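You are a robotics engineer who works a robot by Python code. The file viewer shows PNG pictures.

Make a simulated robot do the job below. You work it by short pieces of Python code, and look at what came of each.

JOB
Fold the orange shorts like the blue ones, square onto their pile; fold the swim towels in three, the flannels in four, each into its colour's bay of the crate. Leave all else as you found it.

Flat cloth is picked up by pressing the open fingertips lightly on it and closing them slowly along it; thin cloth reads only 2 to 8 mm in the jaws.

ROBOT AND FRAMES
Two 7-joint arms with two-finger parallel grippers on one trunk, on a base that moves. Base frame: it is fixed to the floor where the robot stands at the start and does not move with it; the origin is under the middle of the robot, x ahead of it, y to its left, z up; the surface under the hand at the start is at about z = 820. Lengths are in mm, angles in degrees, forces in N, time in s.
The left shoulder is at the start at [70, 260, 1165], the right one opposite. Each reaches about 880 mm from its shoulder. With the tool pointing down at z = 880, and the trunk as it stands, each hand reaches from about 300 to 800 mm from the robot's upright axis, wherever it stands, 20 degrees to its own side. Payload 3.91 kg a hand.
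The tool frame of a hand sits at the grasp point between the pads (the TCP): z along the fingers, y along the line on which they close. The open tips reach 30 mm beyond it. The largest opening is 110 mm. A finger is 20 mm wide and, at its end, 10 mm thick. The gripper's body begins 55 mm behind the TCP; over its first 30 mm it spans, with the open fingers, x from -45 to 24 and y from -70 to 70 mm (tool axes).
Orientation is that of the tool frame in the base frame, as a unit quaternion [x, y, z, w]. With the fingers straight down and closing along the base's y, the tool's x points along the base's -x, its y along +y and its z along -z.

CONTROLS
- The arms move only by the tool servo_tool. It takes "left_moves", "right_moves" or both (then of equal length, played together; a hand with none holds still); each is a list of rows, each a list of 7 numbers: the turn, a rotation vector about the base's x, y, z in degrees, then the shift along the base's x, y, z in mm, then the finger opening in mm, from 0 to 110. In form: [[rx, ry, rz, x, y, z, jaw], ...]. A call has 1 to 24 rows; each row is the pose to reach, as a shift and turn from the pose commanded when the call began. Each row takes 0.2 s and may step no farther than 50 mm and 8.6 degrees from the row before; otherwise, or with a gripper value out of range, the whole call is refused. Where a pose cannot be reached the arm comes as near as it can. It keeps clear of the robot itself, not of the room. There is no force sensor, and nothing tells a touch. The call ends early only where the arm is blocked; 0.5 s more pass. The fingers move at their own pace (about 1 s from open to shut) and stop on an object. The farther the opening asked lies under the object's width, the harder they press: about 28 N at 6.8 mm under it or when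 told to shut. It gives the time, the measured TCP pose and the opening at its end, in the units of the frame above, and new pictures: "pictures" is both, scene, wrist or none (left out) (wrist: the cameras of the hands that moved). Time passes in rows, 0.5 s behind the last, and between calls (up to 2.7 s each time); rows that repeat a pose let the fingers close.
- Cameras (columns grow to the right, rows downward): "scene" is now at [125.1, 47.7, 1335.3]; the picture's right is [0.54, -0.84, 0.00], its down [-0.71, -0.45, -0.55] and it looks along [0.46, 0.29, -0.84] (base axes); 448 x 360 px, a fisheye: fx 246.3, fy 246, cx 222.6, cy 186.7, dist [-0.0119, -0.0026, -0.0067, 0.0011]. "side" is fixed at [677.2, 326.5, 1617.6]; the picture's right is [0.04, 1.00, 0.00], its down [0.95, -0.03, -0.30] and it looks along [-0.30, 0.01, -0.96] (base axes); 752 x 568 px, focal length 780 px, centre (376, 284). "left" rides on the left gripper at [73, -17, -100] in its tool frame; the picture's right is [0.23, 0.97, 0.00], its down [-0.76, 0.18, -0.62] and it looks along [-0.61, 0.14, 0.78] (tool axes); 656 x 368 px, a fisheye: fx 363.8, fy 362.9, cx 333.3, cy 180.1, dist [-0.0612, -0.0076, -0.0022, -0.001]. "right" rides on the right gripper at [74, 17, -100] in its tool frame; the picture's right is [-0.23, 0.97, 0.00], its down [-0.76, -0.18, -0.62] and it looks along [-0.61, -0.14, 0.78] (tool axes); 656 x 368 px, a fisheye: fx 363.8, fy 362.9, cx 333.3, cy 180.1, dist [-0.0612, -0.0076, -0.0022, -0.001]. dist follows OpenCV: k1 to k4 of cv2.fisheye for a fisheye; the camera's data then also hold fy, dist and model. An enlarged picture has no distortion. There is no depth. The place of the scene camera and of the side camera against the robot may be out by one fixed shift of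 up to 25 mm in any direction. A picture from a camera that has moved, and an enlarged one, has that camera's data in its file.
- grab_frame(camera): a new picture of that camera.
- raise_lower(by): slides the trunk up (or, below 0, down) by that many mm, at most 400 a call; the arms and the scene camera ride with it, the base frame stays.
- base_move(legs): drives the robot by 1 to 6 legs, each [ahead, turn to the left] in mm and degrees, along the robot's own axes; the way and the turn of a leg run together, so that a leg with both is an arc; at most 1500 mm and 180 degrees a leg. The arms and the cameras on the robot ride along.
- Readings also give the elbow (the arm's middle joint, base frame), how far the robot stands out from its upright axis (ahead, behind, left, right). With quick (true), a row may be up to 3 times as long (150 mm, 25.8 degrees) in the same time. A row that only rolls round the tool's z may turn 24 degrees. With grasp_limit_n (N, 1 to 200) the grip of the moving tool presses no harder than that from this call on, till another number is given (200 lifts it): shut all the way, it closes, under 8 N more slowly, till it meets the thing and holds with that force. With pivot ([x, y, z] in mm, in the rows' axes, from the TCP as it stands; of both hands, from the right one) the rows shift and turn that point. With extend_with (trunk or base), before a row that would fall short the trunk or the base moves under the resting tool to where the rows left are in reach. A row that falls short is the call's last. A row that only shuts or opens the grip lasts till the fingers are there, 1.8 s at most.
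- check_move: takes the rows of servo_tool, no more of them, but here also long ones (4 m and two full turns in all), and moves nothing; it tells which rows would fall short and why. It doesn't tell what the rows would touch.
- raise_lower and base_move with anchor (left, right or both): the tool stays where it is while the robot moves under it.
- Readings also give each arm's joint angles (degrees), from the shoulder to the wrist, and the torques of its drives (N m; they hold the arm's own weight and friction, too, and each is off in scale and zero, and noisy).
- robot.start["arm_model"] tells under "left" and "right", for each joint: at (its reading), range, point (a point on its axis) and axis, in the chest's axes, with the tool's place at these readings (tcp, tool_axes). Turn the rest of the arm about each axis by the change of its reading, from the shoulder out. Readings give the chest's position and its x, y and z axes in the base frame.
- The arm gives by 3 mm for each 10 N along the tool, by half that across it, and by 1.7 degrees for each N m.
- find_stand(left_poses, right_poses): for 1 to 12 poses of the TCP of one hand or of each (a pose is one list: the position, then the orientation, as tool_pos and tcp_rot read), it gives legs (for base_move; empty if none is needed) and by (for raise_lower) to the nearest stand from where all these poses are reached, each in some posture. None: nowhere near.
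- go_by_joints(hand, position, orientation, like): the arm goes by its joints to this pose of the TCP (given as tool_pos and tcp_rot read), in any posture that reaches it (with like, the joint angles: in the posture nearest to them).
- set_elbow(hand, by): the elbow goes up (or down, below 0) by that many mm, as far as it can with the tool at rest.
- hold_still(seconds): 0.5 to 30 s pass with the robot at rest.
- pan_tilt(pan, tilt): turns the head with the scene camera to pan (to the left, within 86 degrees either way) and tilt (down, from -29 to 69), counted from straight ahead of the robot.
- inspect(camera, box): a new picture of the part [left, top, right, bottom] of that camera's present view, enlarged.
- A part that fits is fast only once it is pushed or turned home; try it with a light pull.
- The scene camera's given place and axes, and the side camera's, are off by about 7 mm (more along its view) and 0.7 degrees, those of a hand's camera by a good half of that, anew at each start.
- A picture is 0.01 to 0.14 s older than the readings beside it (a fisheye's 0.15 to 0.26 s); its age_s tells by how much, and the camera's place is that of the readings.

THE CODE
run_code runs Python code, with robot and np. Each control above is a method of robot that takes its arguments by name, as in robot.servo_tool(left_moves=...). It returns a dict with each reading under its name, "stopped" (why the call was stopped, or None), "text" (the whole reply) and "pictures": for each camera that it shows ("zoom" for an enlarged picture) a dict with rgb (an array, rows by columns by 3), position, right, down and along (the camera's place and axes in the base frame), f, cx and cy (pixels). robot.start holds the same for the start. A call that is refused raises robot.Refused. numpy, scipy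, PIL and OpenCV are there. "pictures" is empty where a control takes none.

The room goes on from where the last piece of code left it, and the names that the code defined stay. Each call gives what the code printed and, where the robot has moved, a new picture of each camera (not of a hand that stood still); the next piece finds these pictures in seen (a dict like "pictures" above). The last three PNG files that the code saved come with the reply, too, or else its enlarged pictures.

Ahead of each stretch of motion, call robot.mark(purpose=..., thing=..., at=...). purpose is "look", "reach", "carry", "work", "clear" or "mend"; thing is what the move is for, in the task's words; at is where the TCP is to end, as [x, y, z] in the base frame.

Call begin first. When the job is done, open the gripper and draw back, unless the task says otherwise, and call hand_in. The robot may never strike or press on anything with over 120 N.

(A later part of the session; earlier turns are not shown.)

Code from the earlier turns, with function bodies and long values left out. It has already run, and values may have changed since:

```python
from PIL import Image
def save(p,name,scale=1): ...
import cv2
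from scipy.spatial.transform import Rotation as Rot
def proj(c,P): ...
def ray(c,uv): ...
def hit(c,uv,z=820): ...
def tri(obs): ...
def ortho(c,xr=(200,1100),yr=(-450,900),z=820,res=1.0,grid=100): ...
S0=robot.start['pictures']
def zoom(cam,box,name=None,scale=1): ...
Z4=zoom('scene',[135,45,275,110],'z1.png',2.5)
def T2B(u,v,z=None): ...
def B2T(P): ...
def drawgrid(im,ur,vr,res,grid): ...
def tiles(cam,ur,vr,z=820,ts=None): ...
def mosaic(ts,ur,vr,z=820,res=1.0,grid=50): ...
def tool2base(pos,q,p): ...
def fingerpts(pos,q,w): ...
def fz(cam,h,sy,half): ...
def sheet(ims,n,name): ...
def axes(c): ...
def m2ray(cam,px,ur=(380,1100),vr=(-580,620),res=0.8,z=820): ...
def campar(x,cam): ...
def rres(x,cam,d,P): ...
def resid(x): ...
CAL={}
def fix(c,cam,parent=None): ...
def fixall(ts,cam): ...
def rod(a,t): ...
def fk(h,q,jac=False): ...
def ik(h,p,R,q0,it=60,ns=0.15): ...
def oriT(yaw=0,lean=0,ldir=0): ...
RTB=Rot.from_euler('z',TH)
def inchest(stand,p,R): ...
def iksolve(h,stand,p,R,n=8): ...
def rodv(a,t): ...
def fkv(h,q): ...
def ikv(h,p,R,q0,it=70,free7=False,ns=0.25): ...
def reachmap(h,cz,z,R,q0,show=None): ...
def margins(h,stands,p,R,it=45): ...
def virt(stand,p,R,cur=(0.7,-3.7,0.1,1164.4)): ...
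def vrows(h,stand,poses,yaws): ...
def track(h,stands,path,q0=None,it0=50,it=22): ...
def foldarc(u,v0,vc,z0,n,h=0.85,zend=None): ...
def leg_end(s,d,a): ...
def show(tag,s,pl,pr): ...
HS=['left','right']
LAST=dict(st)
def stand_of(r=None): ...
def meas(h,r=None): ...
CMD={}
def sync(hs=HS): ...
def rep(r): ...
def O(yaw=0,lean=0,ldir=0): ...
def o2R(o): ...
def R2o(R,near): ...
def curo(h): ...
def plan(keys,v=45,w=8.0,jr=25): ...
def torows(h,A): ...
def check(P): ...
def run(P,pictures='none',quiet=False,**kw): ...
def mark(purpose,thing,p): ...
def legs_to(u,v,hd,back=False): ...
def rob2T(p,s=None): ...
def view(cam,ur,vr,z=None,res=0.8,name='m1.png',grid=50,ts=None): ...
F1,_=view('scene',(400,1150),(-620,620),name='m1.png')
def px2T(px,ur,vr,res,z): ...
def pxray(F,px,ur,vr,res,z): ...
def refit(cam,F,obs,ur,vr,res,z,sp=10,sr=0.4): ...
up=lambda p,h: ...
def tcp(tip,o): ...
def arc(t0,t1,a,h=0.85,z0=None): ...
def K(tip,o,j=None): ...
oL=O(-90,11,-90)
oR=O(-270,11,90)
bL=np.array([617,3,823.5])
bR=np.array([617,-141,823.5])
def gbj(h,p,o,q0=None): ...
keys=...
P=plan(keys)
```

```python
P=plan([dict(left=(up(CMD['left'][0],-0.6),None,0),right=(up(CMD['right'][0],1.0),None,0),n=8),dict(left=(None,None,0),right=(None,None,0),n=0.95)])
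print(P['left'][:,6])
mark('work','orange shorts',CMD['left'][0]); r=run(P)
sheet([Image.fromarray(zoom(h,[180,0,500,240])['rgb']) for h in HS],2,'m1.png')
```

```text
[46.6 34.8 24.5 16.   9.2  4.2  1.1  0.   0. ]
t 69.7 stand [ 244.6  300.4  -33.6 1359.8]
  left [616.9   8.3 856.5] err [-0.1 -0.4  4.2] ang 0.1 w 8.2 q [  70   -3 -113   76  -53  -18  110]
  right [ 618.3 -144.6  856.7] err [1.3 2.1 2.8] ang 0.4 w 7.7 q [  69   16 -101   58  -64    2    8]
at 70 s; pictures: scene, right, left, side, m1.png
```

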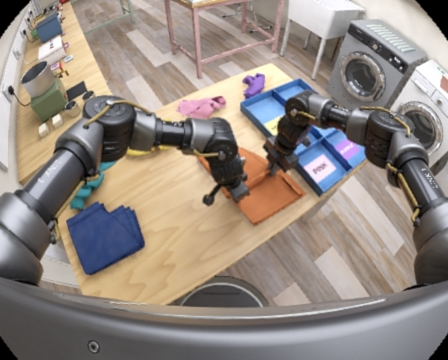

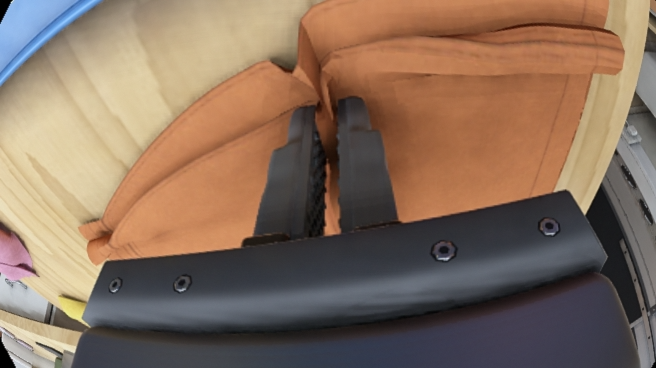

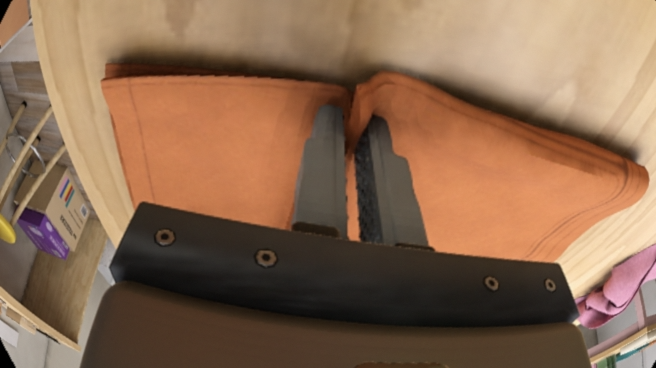

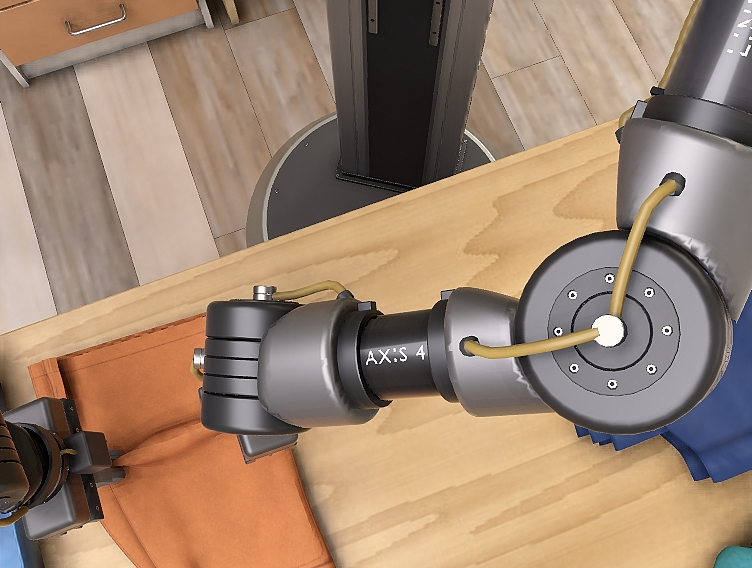

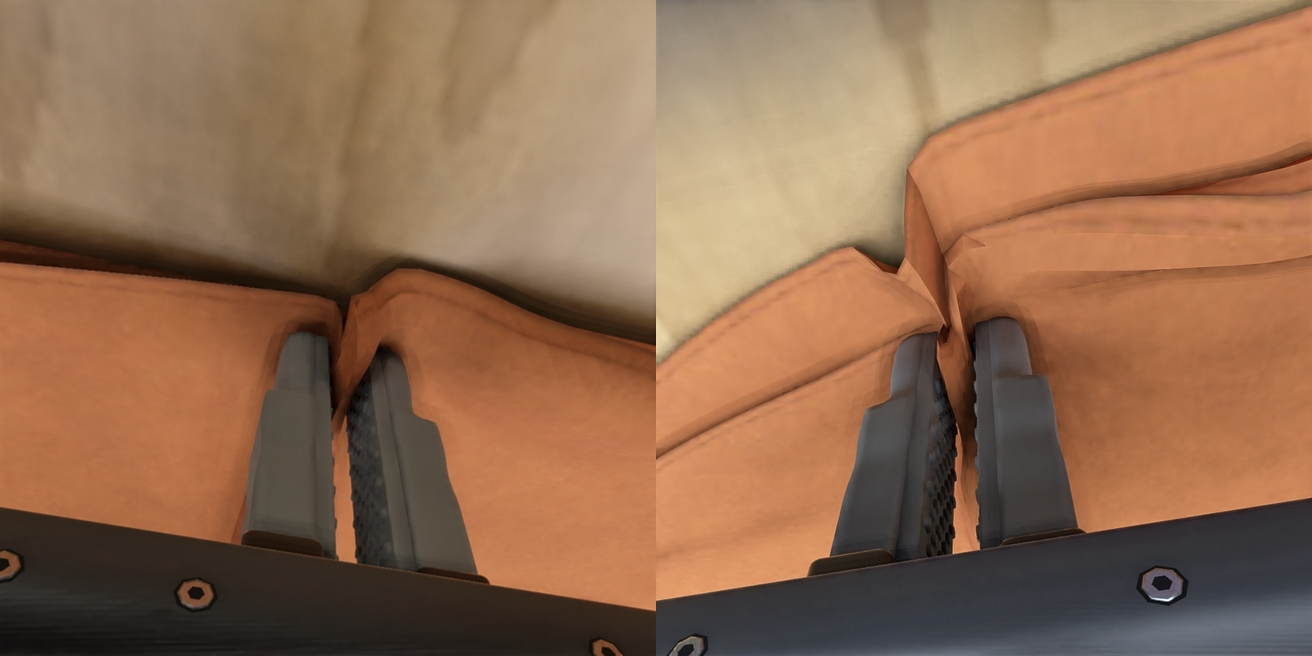

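```python
def carry_map(p,o,s_to,s_from=None):
    """pose (p,o) wanted at stand s_to -> the same robot-relative pose at the present stand"""
    s=s_from or stand_of();a=s[2]-s_to[2];Z=Rot.from_euler('z',a,degrees=True)
    q=Z.apply(np.array(p,float)-[s_to[0],s_to[1],0])+[s[0],s[1],0];l=Z.apply([o[1],o[2],0])
    return q,np.array([o[0]+a,l[0],l[1]])
S3=leg_end(stand_of(),-36,46);print(S3)
def oB(h,lean): return np.array([-90,lean,-11.]) if h=='left' else np.array([-270,lean,11.])
aL=carry_map((810,524,1080),oB('left',20),S3);aR=carry_map((810,380,1080),oB('right',20),S3);print(aL,aR)
def pairkey(tl0,tr0,ol0,or0,tl1,tr1,ol1,or1,f,dz=0):
    m=((np.array(tl0)+tr0)*(1-f)+(np.array(tl1)+tr1)*f)/2;d0=np.array(tl0)-tr0;d1=np.array(tl1)-tr1
    a0=np.arctan2(d0[1],d0[0]);a1=np.arctan2(d1[1],d1[0]);a1=a0+(a1-a0+np.pi)%(2*np.pi)-np.pi
    a=a0+(a1-a0)*f;L=np.linalg.norm(d0[:2])*(1-f)+np.linalg.norm(d1[:2])*f
    d=np.array([L*np.cos(a),L*np.sin(a),d0[2]*(1-f)+d1[2]*f]);m=m+[0,0,dz]
    return dict(left=K(m+d/2,ol0*(1-f)+ol1*f),right=K(m-d/2,or0*(1-f)+or1*f))
keys=[dict(left=K(up(bL,60),oL),right=K(up(bR,60),oR),v=20),dict(left=K(up(bL,180),oL),right=K(up(bR,180),oR),v=35)]
for f,dz in [(0.3,35),(0.65,25),(1,0)]:
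    keys.append(dict(pairkey(up(bL,180),up(bR,180),oL,oR,aL[0],aR[0],aL[1],aR[1],f,dz),v=30))
P=plan(keys)
if check(P):
    mark('carry','orange shorts',P['left'][-1][:3]); r=run(P)
```

```text
(np.float64(210.13095888519882), np.float64(306.8873237501419), 12.399999999999999, 1359.8)
(array([ 817.5,   19.8, 1080. ]), array([-136.,    6.,  -22.])) (array([ 713.9,  -80.3, 1080. ]), array([-316. ,   21.8,   -6.7]))
check(15 rows): every row is in reach
t 74.1 stand [ 244.6  300.4  -33.6 1358.8]
  left [ 814.9   32.2 1105.4] err [ 0.5  1.2 -2.3] ang 0.3 w 7.7 q [  98   20 -106   90  -57   -4   58]
  right [ 703.1  -74.4 1109.2] err [0.4 2.4 1.5] ang 0.2 w 7.2 q [ 96  13 -99  95 -72 -16  94]
at 74 s; pictures: scene, right, left, side
```

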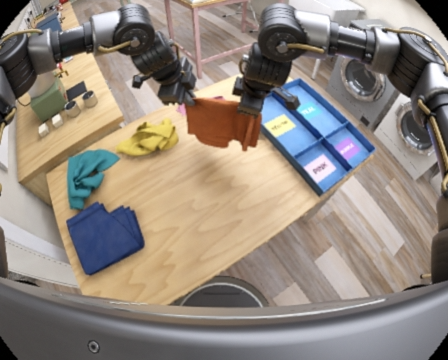

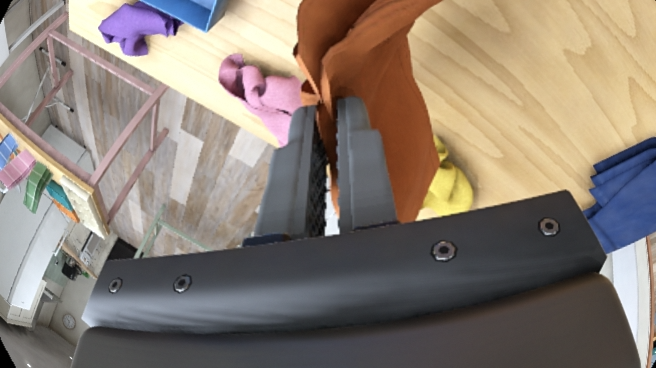

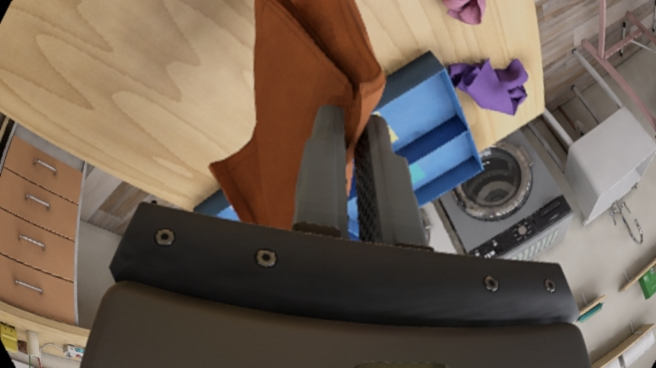

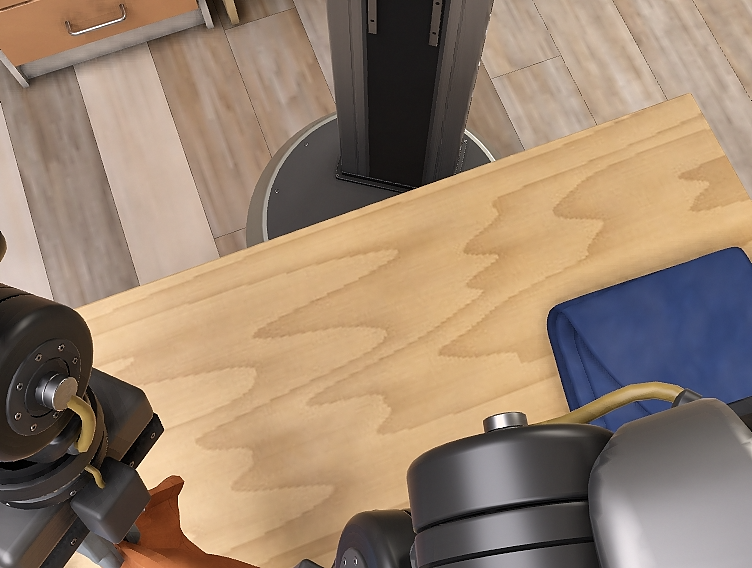

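```python
s=stand_of();e=B2T(np.array(LAST['left_elbow']));print('elbow radius',np.hypot(e[0]-s[0],e[1]-s[1]),np.degrees(np.arctan2(e[1]-s[1],e[0]-s[0]))-s[2],LAST['stands out'])
S3=leg_end(s,-40,46);ee=carry_map(e,np.zeros(3),s,S3)[0];print('elbow at the new stand',ee,np.hypot(ee[0]-795,ee[1]-715))
if np.hypot(ee[0]-795,ee[1]-715)>130 and ee[0]<700:
    mark('carry','orange shorts',(810,524,1108))
    r=robot.base_move(legs=[[-40,46]]);rep(r);sync()
```

```text
elbow radius 564.4566325237039 39.61293482557901 [663.0, 284.0, 433.0, 379.0]
elbow at the new stand [ 553.7  752.5 1403.7] 244.17589423437693
t 77.3 stand [ 206.3  307.1   12.4 1360.4]
  left [ 796.2  531.8 1105.5] err [-18.2 500.8  -2.2] ang 46.1 w 7.6 q [  98   20 -106   89  -57   -4   58]
  right [ 795.3  377.1 1107.7] err [ 92.5 453.9   0. ] ang 46.4 w 7.2 q [ 96  13 -99  96 -72 -16  93]
at 77 s; pictures: scene, right, left, side
```

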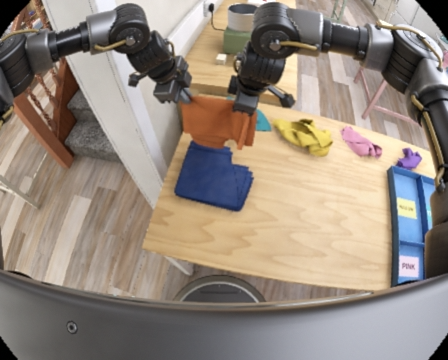

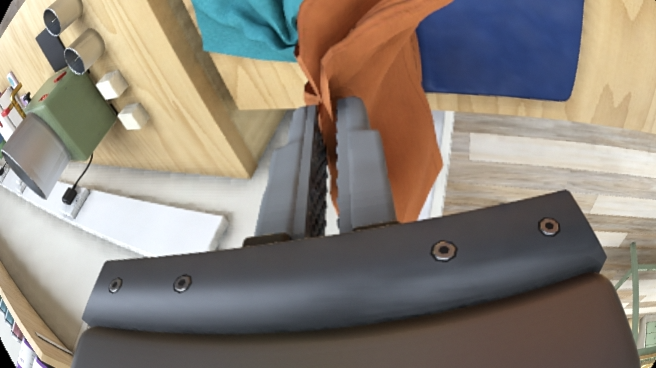

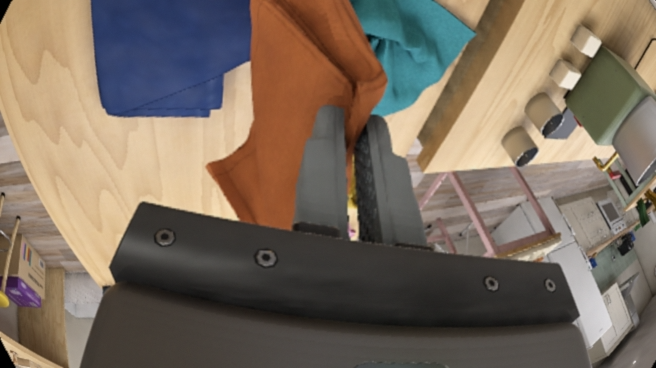

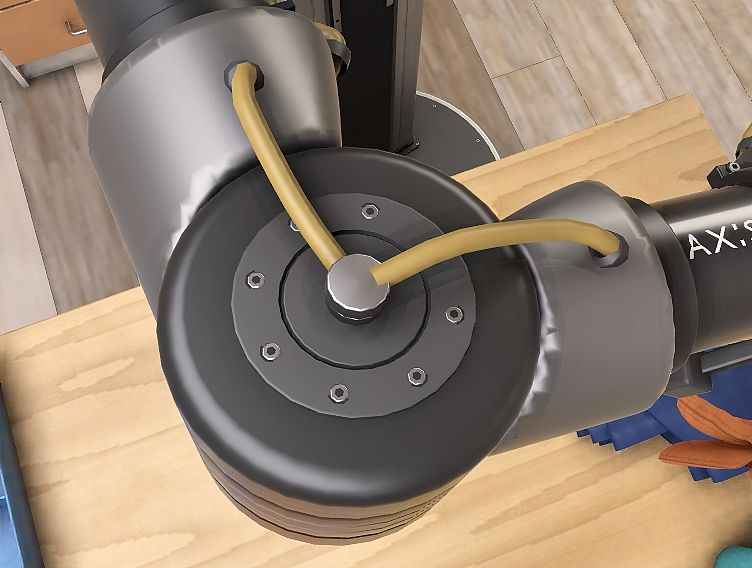

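```python
def vplane(F,p0,p1,zr,res=0.5):
    p0=np.array(p0,float);p1=np.array(p1,float);L=np.linalg.norm(p1-p0)
    Z,S=np.meshgrid(np.arange(zr[1],zr[0],-res),np.arange(0,L,res),indexing='ij')
    P=T2B(p0[0]+(p1[0]-p0[0])*S/L,p0[1]+(p1[1]-p0[1])*S/L,Z);out=np.zeros(Z.shape+(3,),np.uint8);best=np.full(Z.shape,-1.0)
    for i,c in enumerate(F):
        uv=proj(c,P).astype(np.float32);H,W=c['rgb'].shape[:2]
        m=np.minimum(np.minimum(uv[...,0],W-1-uv[...,0]),np.minimum(uv[...,1],H-1-uv[...,1]));sc=np.where(m>=0,(m+1)*(1e-4 if i==0 else 1),-1)
        im=cv2.remap(c['rgb'],uv[...,0],uv[...,1],cv2.INTER_CUBIC);k=sc>best;out[k]=im[k];best[k]=sc[k]
    return drawgrid(Image.fromarray(out),zr,(-L,0),res,50)
c=robot.grab_frame(camera='scene')['pictures']['scene'];F=fixall([c,zoom('scene',[165,75,275,185])],'scene')
a=vplane(F,(805,600),(805,300),(830,1130));_,b=view('scene',(590,890),(290,590),842,0.5,None,25)
sheet([a,b,Image.fromarray(zoom('left',[190,0,420,230])['rgb']),Image.fromarray(zoom('right',[260,0,490,230])['rgb'])],2,'m1.png')
for h in HS: print(h,CMD[h][0]+30*CMD[h][1].apply([0,0,1]),curo(h))
```

```text
left [ 806.5  526.2 1077.9] [-89.9  20.1 -11. ]
right [ 805.6  382.9 1080.1] [-269.7   20.2   11.4]
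at 80 s; pictures: m1.png
```

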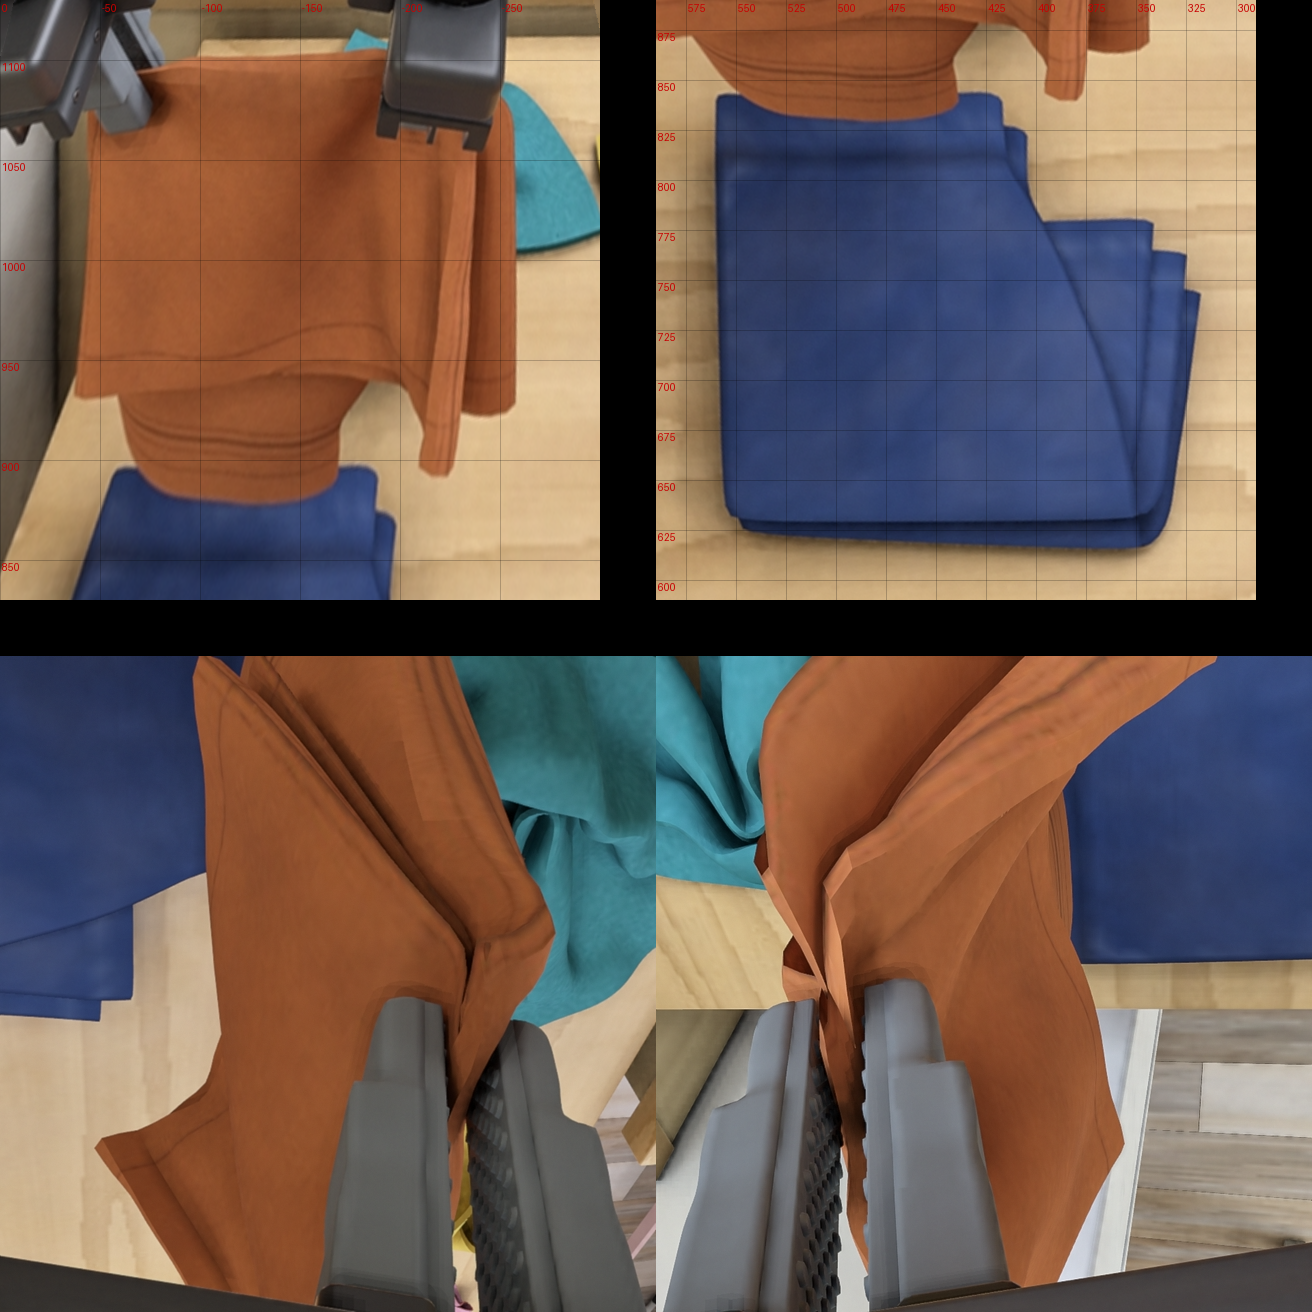

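```python
SCENE_DP=np.array([17.0,-7.3,20.9])
def fix(c,cam,parent=None):
    A=axes(parent or c); o=dict(c); R=Rot.from_rotvec(np.radians(A@CAL[cam]['dr']))
    o['position']=np.asarray(c['position'])+(SCENE_DP if cam=='scene' else A@CAL[cam]['dp'])
    for k in ('right','down','along'):
        o[k]=R.apply(c[k]); o[k]/=np.linalg.norm(o[k])
    return o
def lay(u,z,lean,sp=11,spr=5): return dict(left=K((u,524,z),np.array([-90,lean,-sp])),right=K((u,378,z),np.array([-266,lean,spr])))
keys=[dict(lay(838,1048,22,11,8),v=25),dict(lay(815,1013,25),v=18),dict(lay(745,945,32),v=20)]
P=plan(keys)
full=plan(keys+[dict(lay(700,897,42,9,5),v=20),dict(lay(652,856,50,8,5),v=20)])
if check(full):
    mark('carry','orange shorts',full['left'][-1][:3]); r=run(P)
    _,b=view('scene',(590,890),(290,590),845,0.5,None,25)
    sheet([Image.fromarray(zoom('scene',[165,120,275,230])['rgb']).resize((656,656)),b,Image.fromarray(zoom('left',[150,0,450,260])['rgb']),Image.fromarray(zoom('right',[230,0,530,260])['rgb'])],2,'m1.png')
```

```text
check(17 rows): right hand would fall short: row 16, 17 (row 16: joint 2, 5 at its end (1 is at the shoulder); short by 9.0 mm and 1.0 degrees; another posture of the arm reaches the last pose; with extend_with the robot looks for a place from which the rows are in reach)
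at 80 s; pictures: scene, side
```

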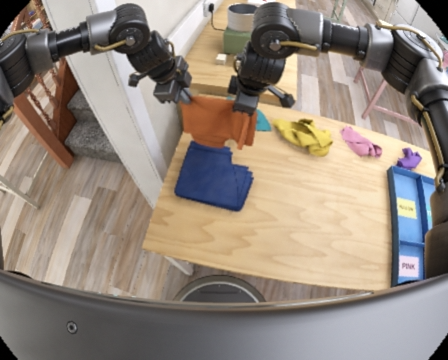

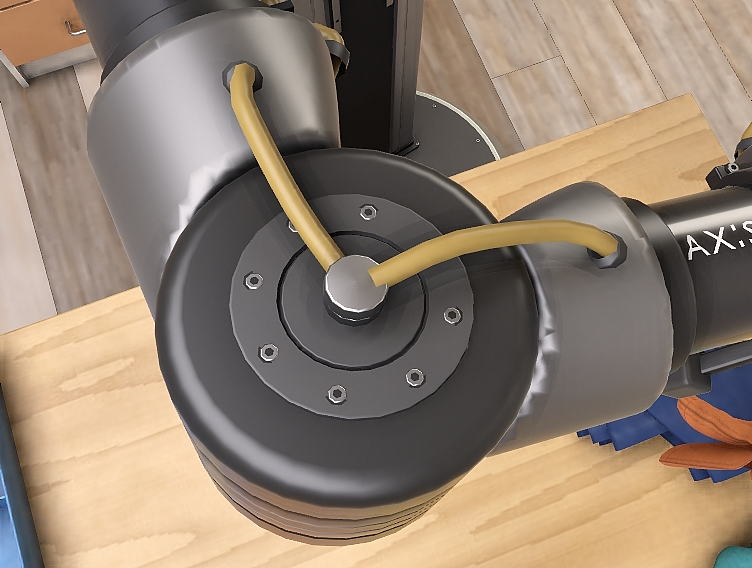

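```python
keys=[dict(lay(838,1048,22,11,8),v=25),dict(lay(815,1013,25,11,7),v=18),dict(lay(745,945,32,10,7),v=20)]
for le,spr in [(48,14),(45,12),(42,12),(40,10)]:
    tail=[dict(lay(700,897,38,9,9),v=20),dict(lay(652,856,le,8,spr),v=20),dict(lay(610,885,le-8,10,spr+4),v=20)]
    full=plan(keys+tail);print(le,spr)
    if check(full): break
else: raise SystemExit
P=plan(keys)
mark('carry','orange shorts',tcp((652,524,856),O(-90,45,0))); r=run(P)
_,b=view('scene',(590,890),(290,590),845,0.5,None,25)
sheet([Image.fromarray(zoom('scene',[165,120,275,230])['rgb']).resize((656,656)),b,Image.fromarray(zoom('left',[150,0,450,260])['rgb']),Image.fromarray(zoom('right',[230,0,530,260])['rgb'])],2,'m1.png')
```

```text
48 14
check(19 rows): right hand would fall short: row 17, 18, 19 (row 17: joint 2, 3, 5 at its end (1 is at the shoulder); short by 16.0 mm and 1.0 degrees; another posture of the arm reaches the last pose; with extend_with the robot looks for a place from which the rows are in reach)
45 12
check(19 rows): every row is in reach
t 82.2 stand [ 206.3  307.1   12.4 1360.8]
  left [729.4 527.1 971.6] err [ 0.3 -1.8  1.6] ang 0.2 w 7.8 q [  82   25 -113  104  -38  -36   53]
  right [728.7 375.6 971.2] err [-0.5  1.1  1. ] ang 0.4 w 6.9 q [  83    3 -115  100  -71  -43  107]
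at 82 s; pictures: scene, right, left, side, m1.png
```

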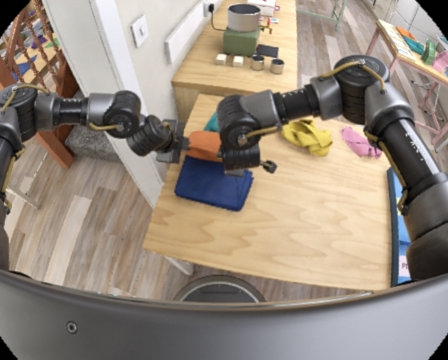

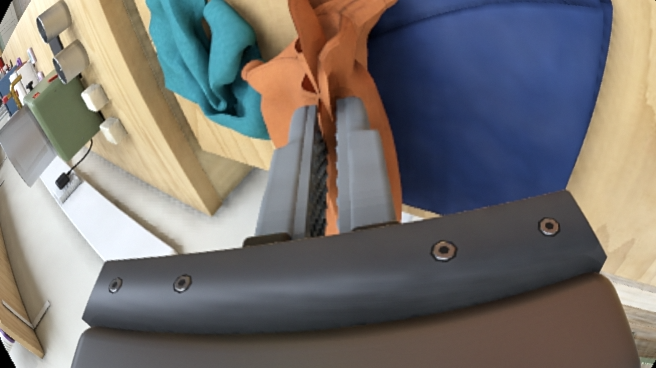

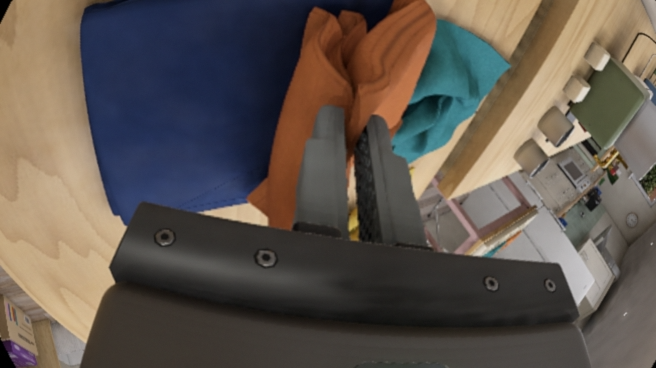

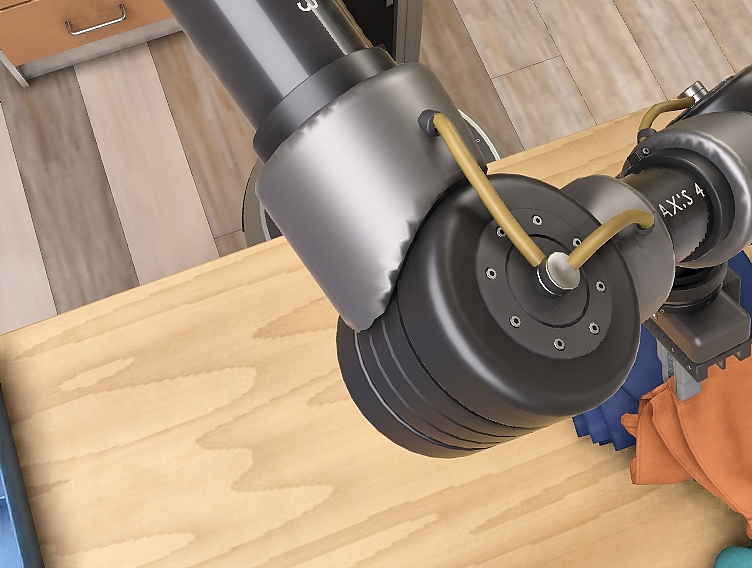

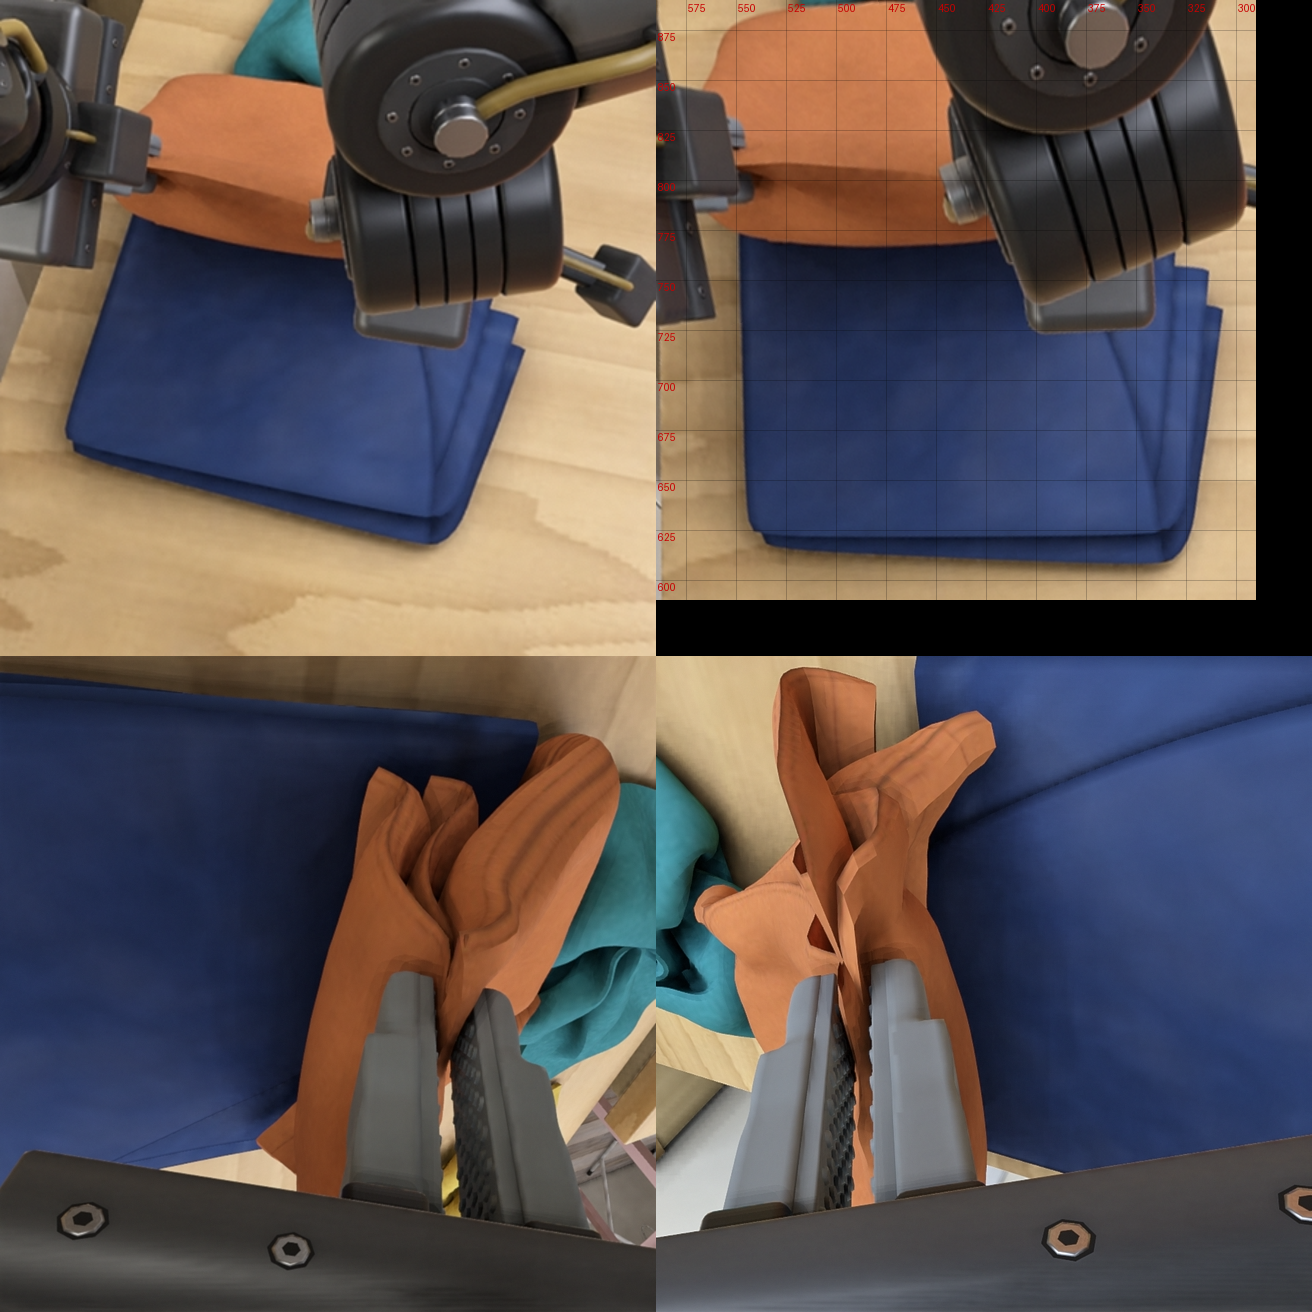

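```python
P=plan([dict(lay(698,902,38,9,9),v=20),dict(lay(652,862,45,8,12),v=18)])
if check(P):
    r=run(P)
    _,b=view('scene',(590,890),(290,590),850,0.5,None,25)
    _,c=view('side',(590,890),(290,590),850,0.5,None,25)
    sheet([c,b,Image.fromarray(zoom('left',[130,0,560,260])['rgb']),Image.fromarray(zoom('right',[130,0,530,260])['rgb'])],2,'m1.png')
```

```text
check(7 rows): every row is in reach
t 84.3 stand [ 206.3  307.1   12.4 1360.2]
  left [629.9 525.4 885.3] err [-0.9 -2.3  2.3] ang 0.2 w 7.8 q [  61   31 -128  112   23  -61    3]
  right [631.8 371.4 883.4] err [ 0.9 -0.9  0.8] ang 0.2 w 6.8 q [  73  -22 -144   99  -85  -60  156]
at 84 s; pictures: scene, right, left, side, m1.png
```

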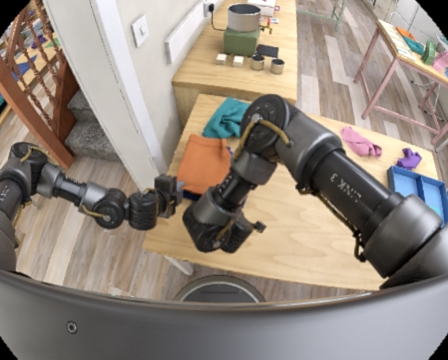

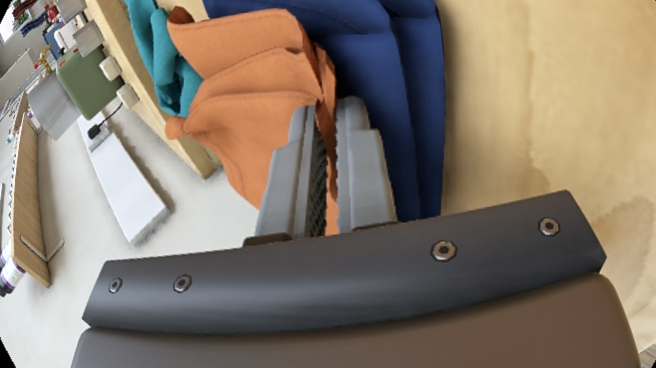

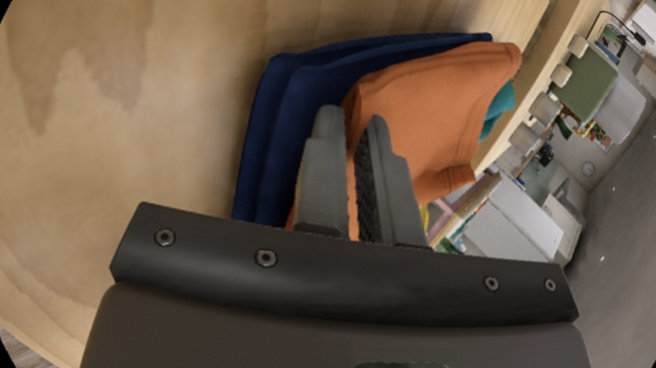

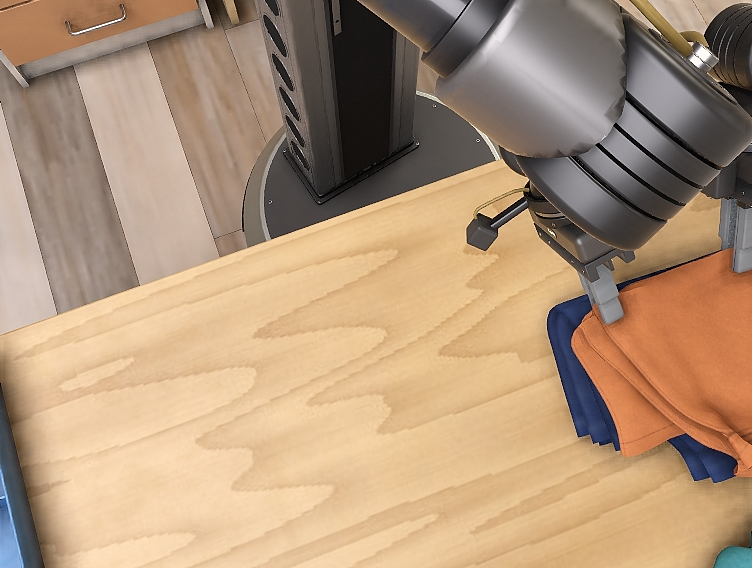

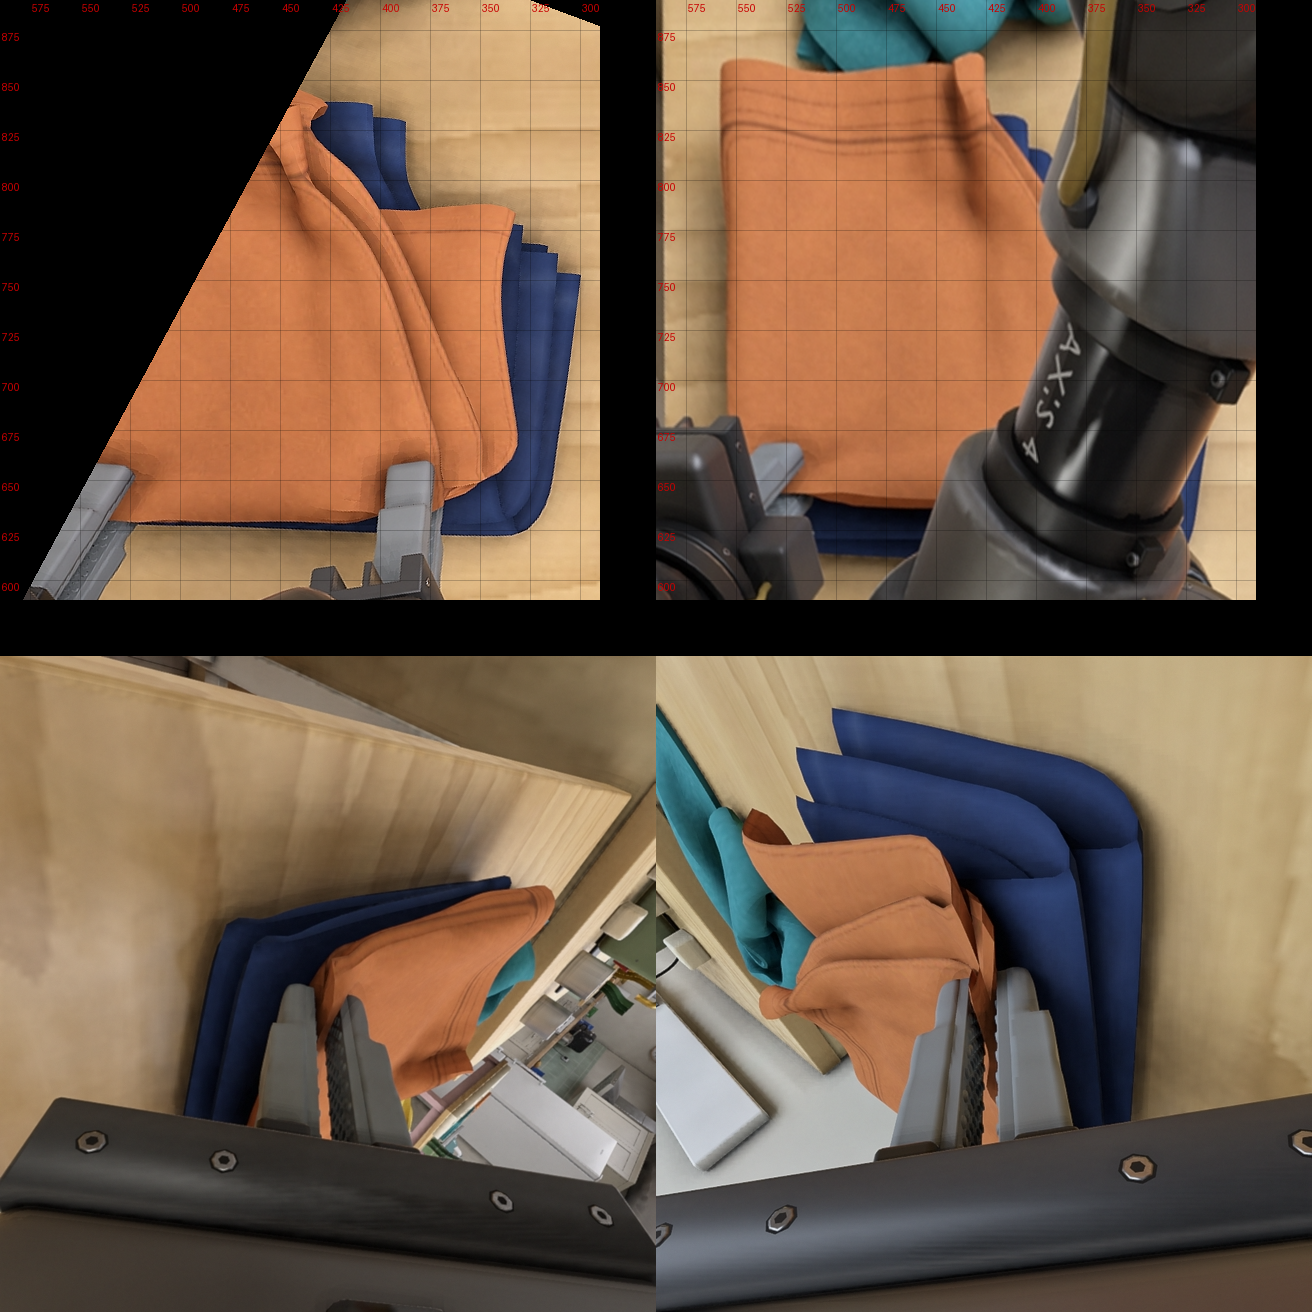

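```python
def lay(u,z,lean,sp=11,spr=5,j=None,dv=0): return dict(left=K((u,524+dv,z),np.array([-90,lean,-sp]),j),right=K((u,378+dv,z),np.array([-266,lean,spr]),j))
keys=[dict(lay(646,859,44,8,12,0,-3),n=2),dict(lay(646,861,44,8,12,22,-3),n=3),dict(lay(606,872,38,9,15,22,-3),v=14),
      dict(left=K((570,500,960),np.array([-100,20,-10]),40),right=K((580,320,960),np.array([-255,15,14]),40),v=35)]
P=plan(keys)
if check(P):
    mark('clear','orange shorts',P['left'][-1][:3]); r=run(P)
    _,b=view('scene',(590,890),(290,590),855,0.5,None,25)
    _,c=view('side',(590,890),(290,590),855,0.5,None,25)
    sheet([c,b],2,'m1.png')
```

```text
check(12 rows): every row is in reach
t 92.8 stand [ 206.3  307.1   12.4 1358.9]
  left [560.6 501.7 988.7] err [ 0.9 -3.4  1. ] ang 0.2 w 40.5 q [  83   22 -114  132  -64  -43   80]
  right [571.8 311.5 987.5] err [-0.5 -1.3 -0.6] ang 0.2 w 40.3 q [  92    2 -126  134  -63  -43  124]
at 93 s; pictures: scene, right, left, side, m1.png
```

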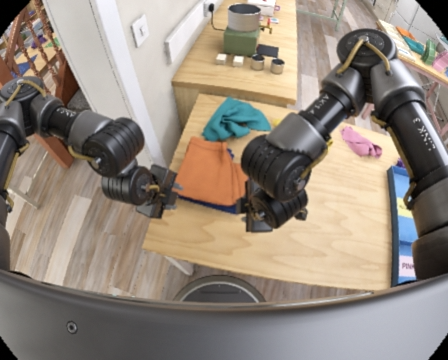

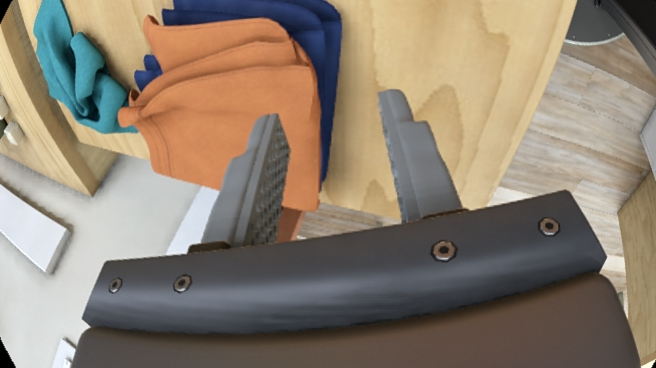

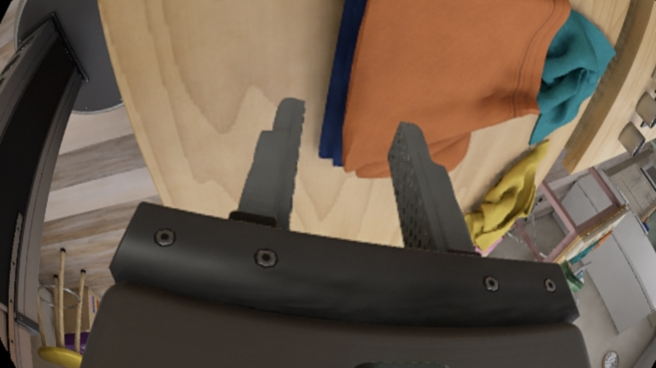

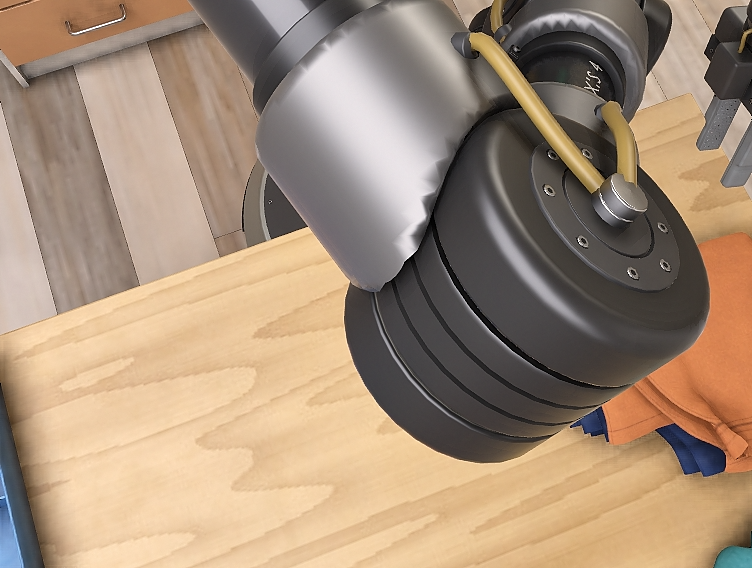

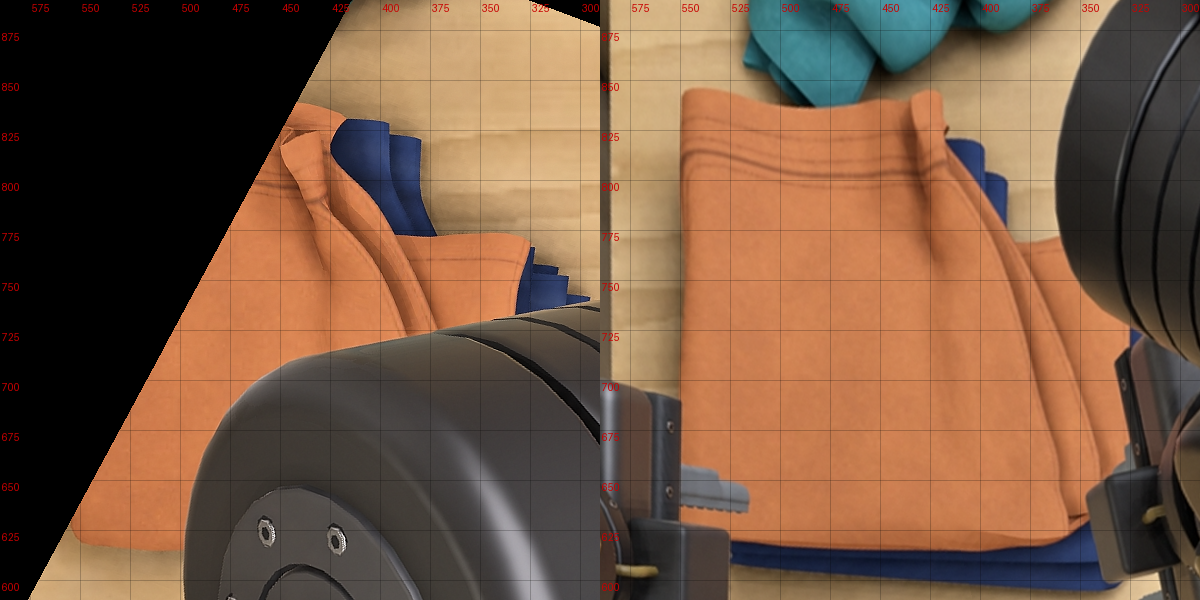

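```python
sync()
tr_u=(820,1140);tr_v=(240,560)
F3,a=view('scene',tr_u,tr_v,825,0.45,None,25)
b=mosaic(F1,tr_u,tr_v,825,0.45,25)
sheet([a,b],2,'m1.png')
sheet([Image.fromarray(zoom('scene',[195,85,280,150])['rgb']).resize((656,656)),Image.fromarray(zoom('left',[500,0,640,150])['rgb']),Image.fromarray(zoom('right',[20,0,160,150])['rgb'])],3,'m2.png')
```

```text
at 93 s; pictures: m1.png, m2.png
```

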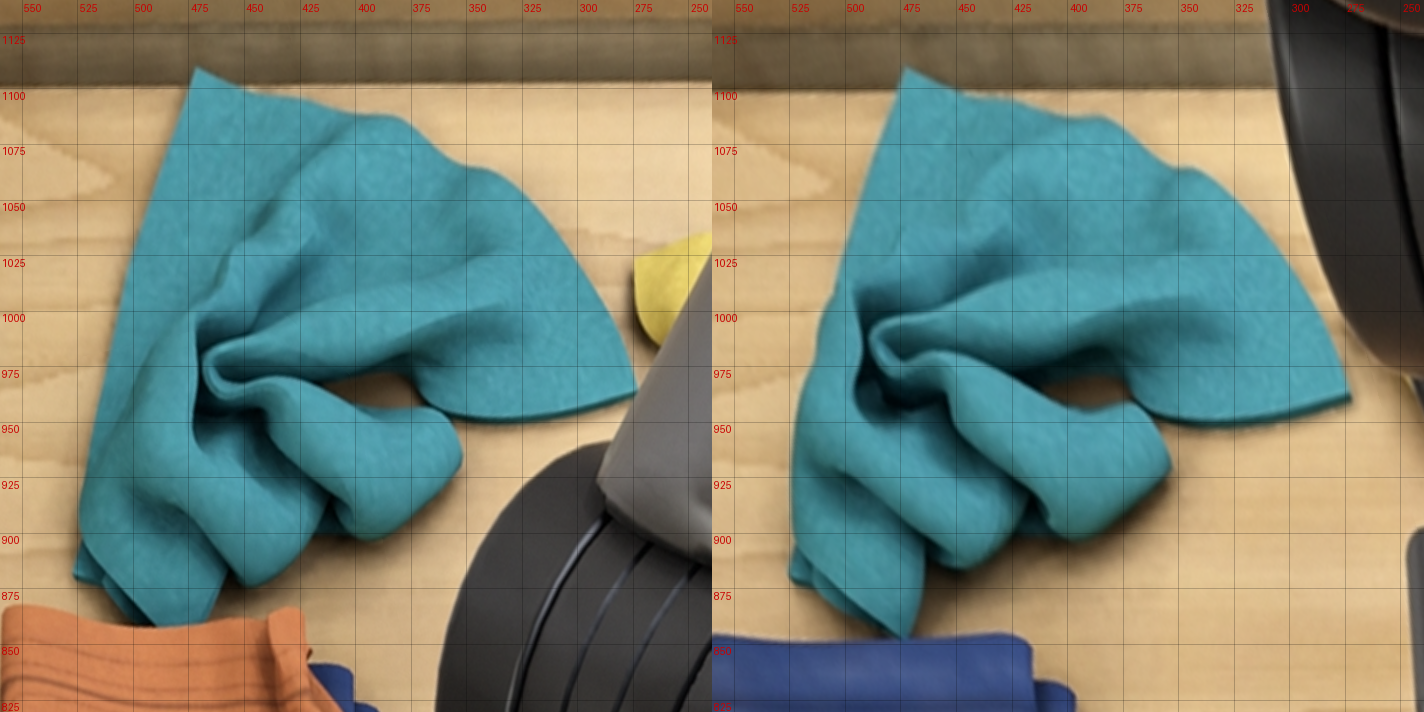

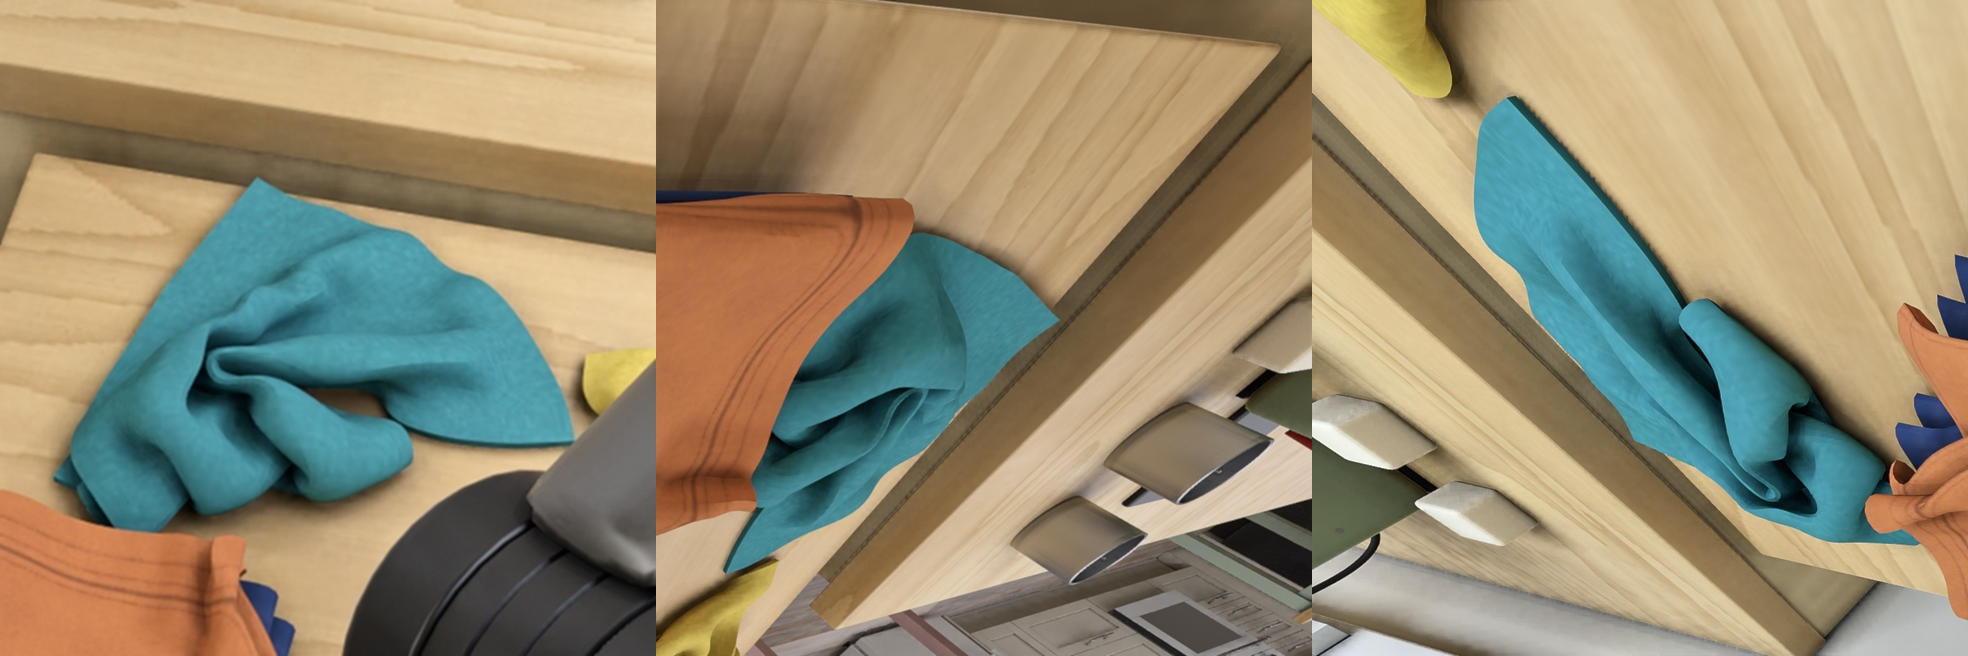

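```python
cz_=zoom('scene',[262,72,322,122],'m1.png',2)
cur=robot.grab_frame(camera='scene')['pictures']['scene']
CZ=fix(cz_,'scene',cur); Z4f=fix(Z4,'scene',S0['scene'])
save(zoom('left',[500,0,640,150]),'m2.png',1.5)
```

```text
at 93 s; pictures: m1.png, m2.png
```

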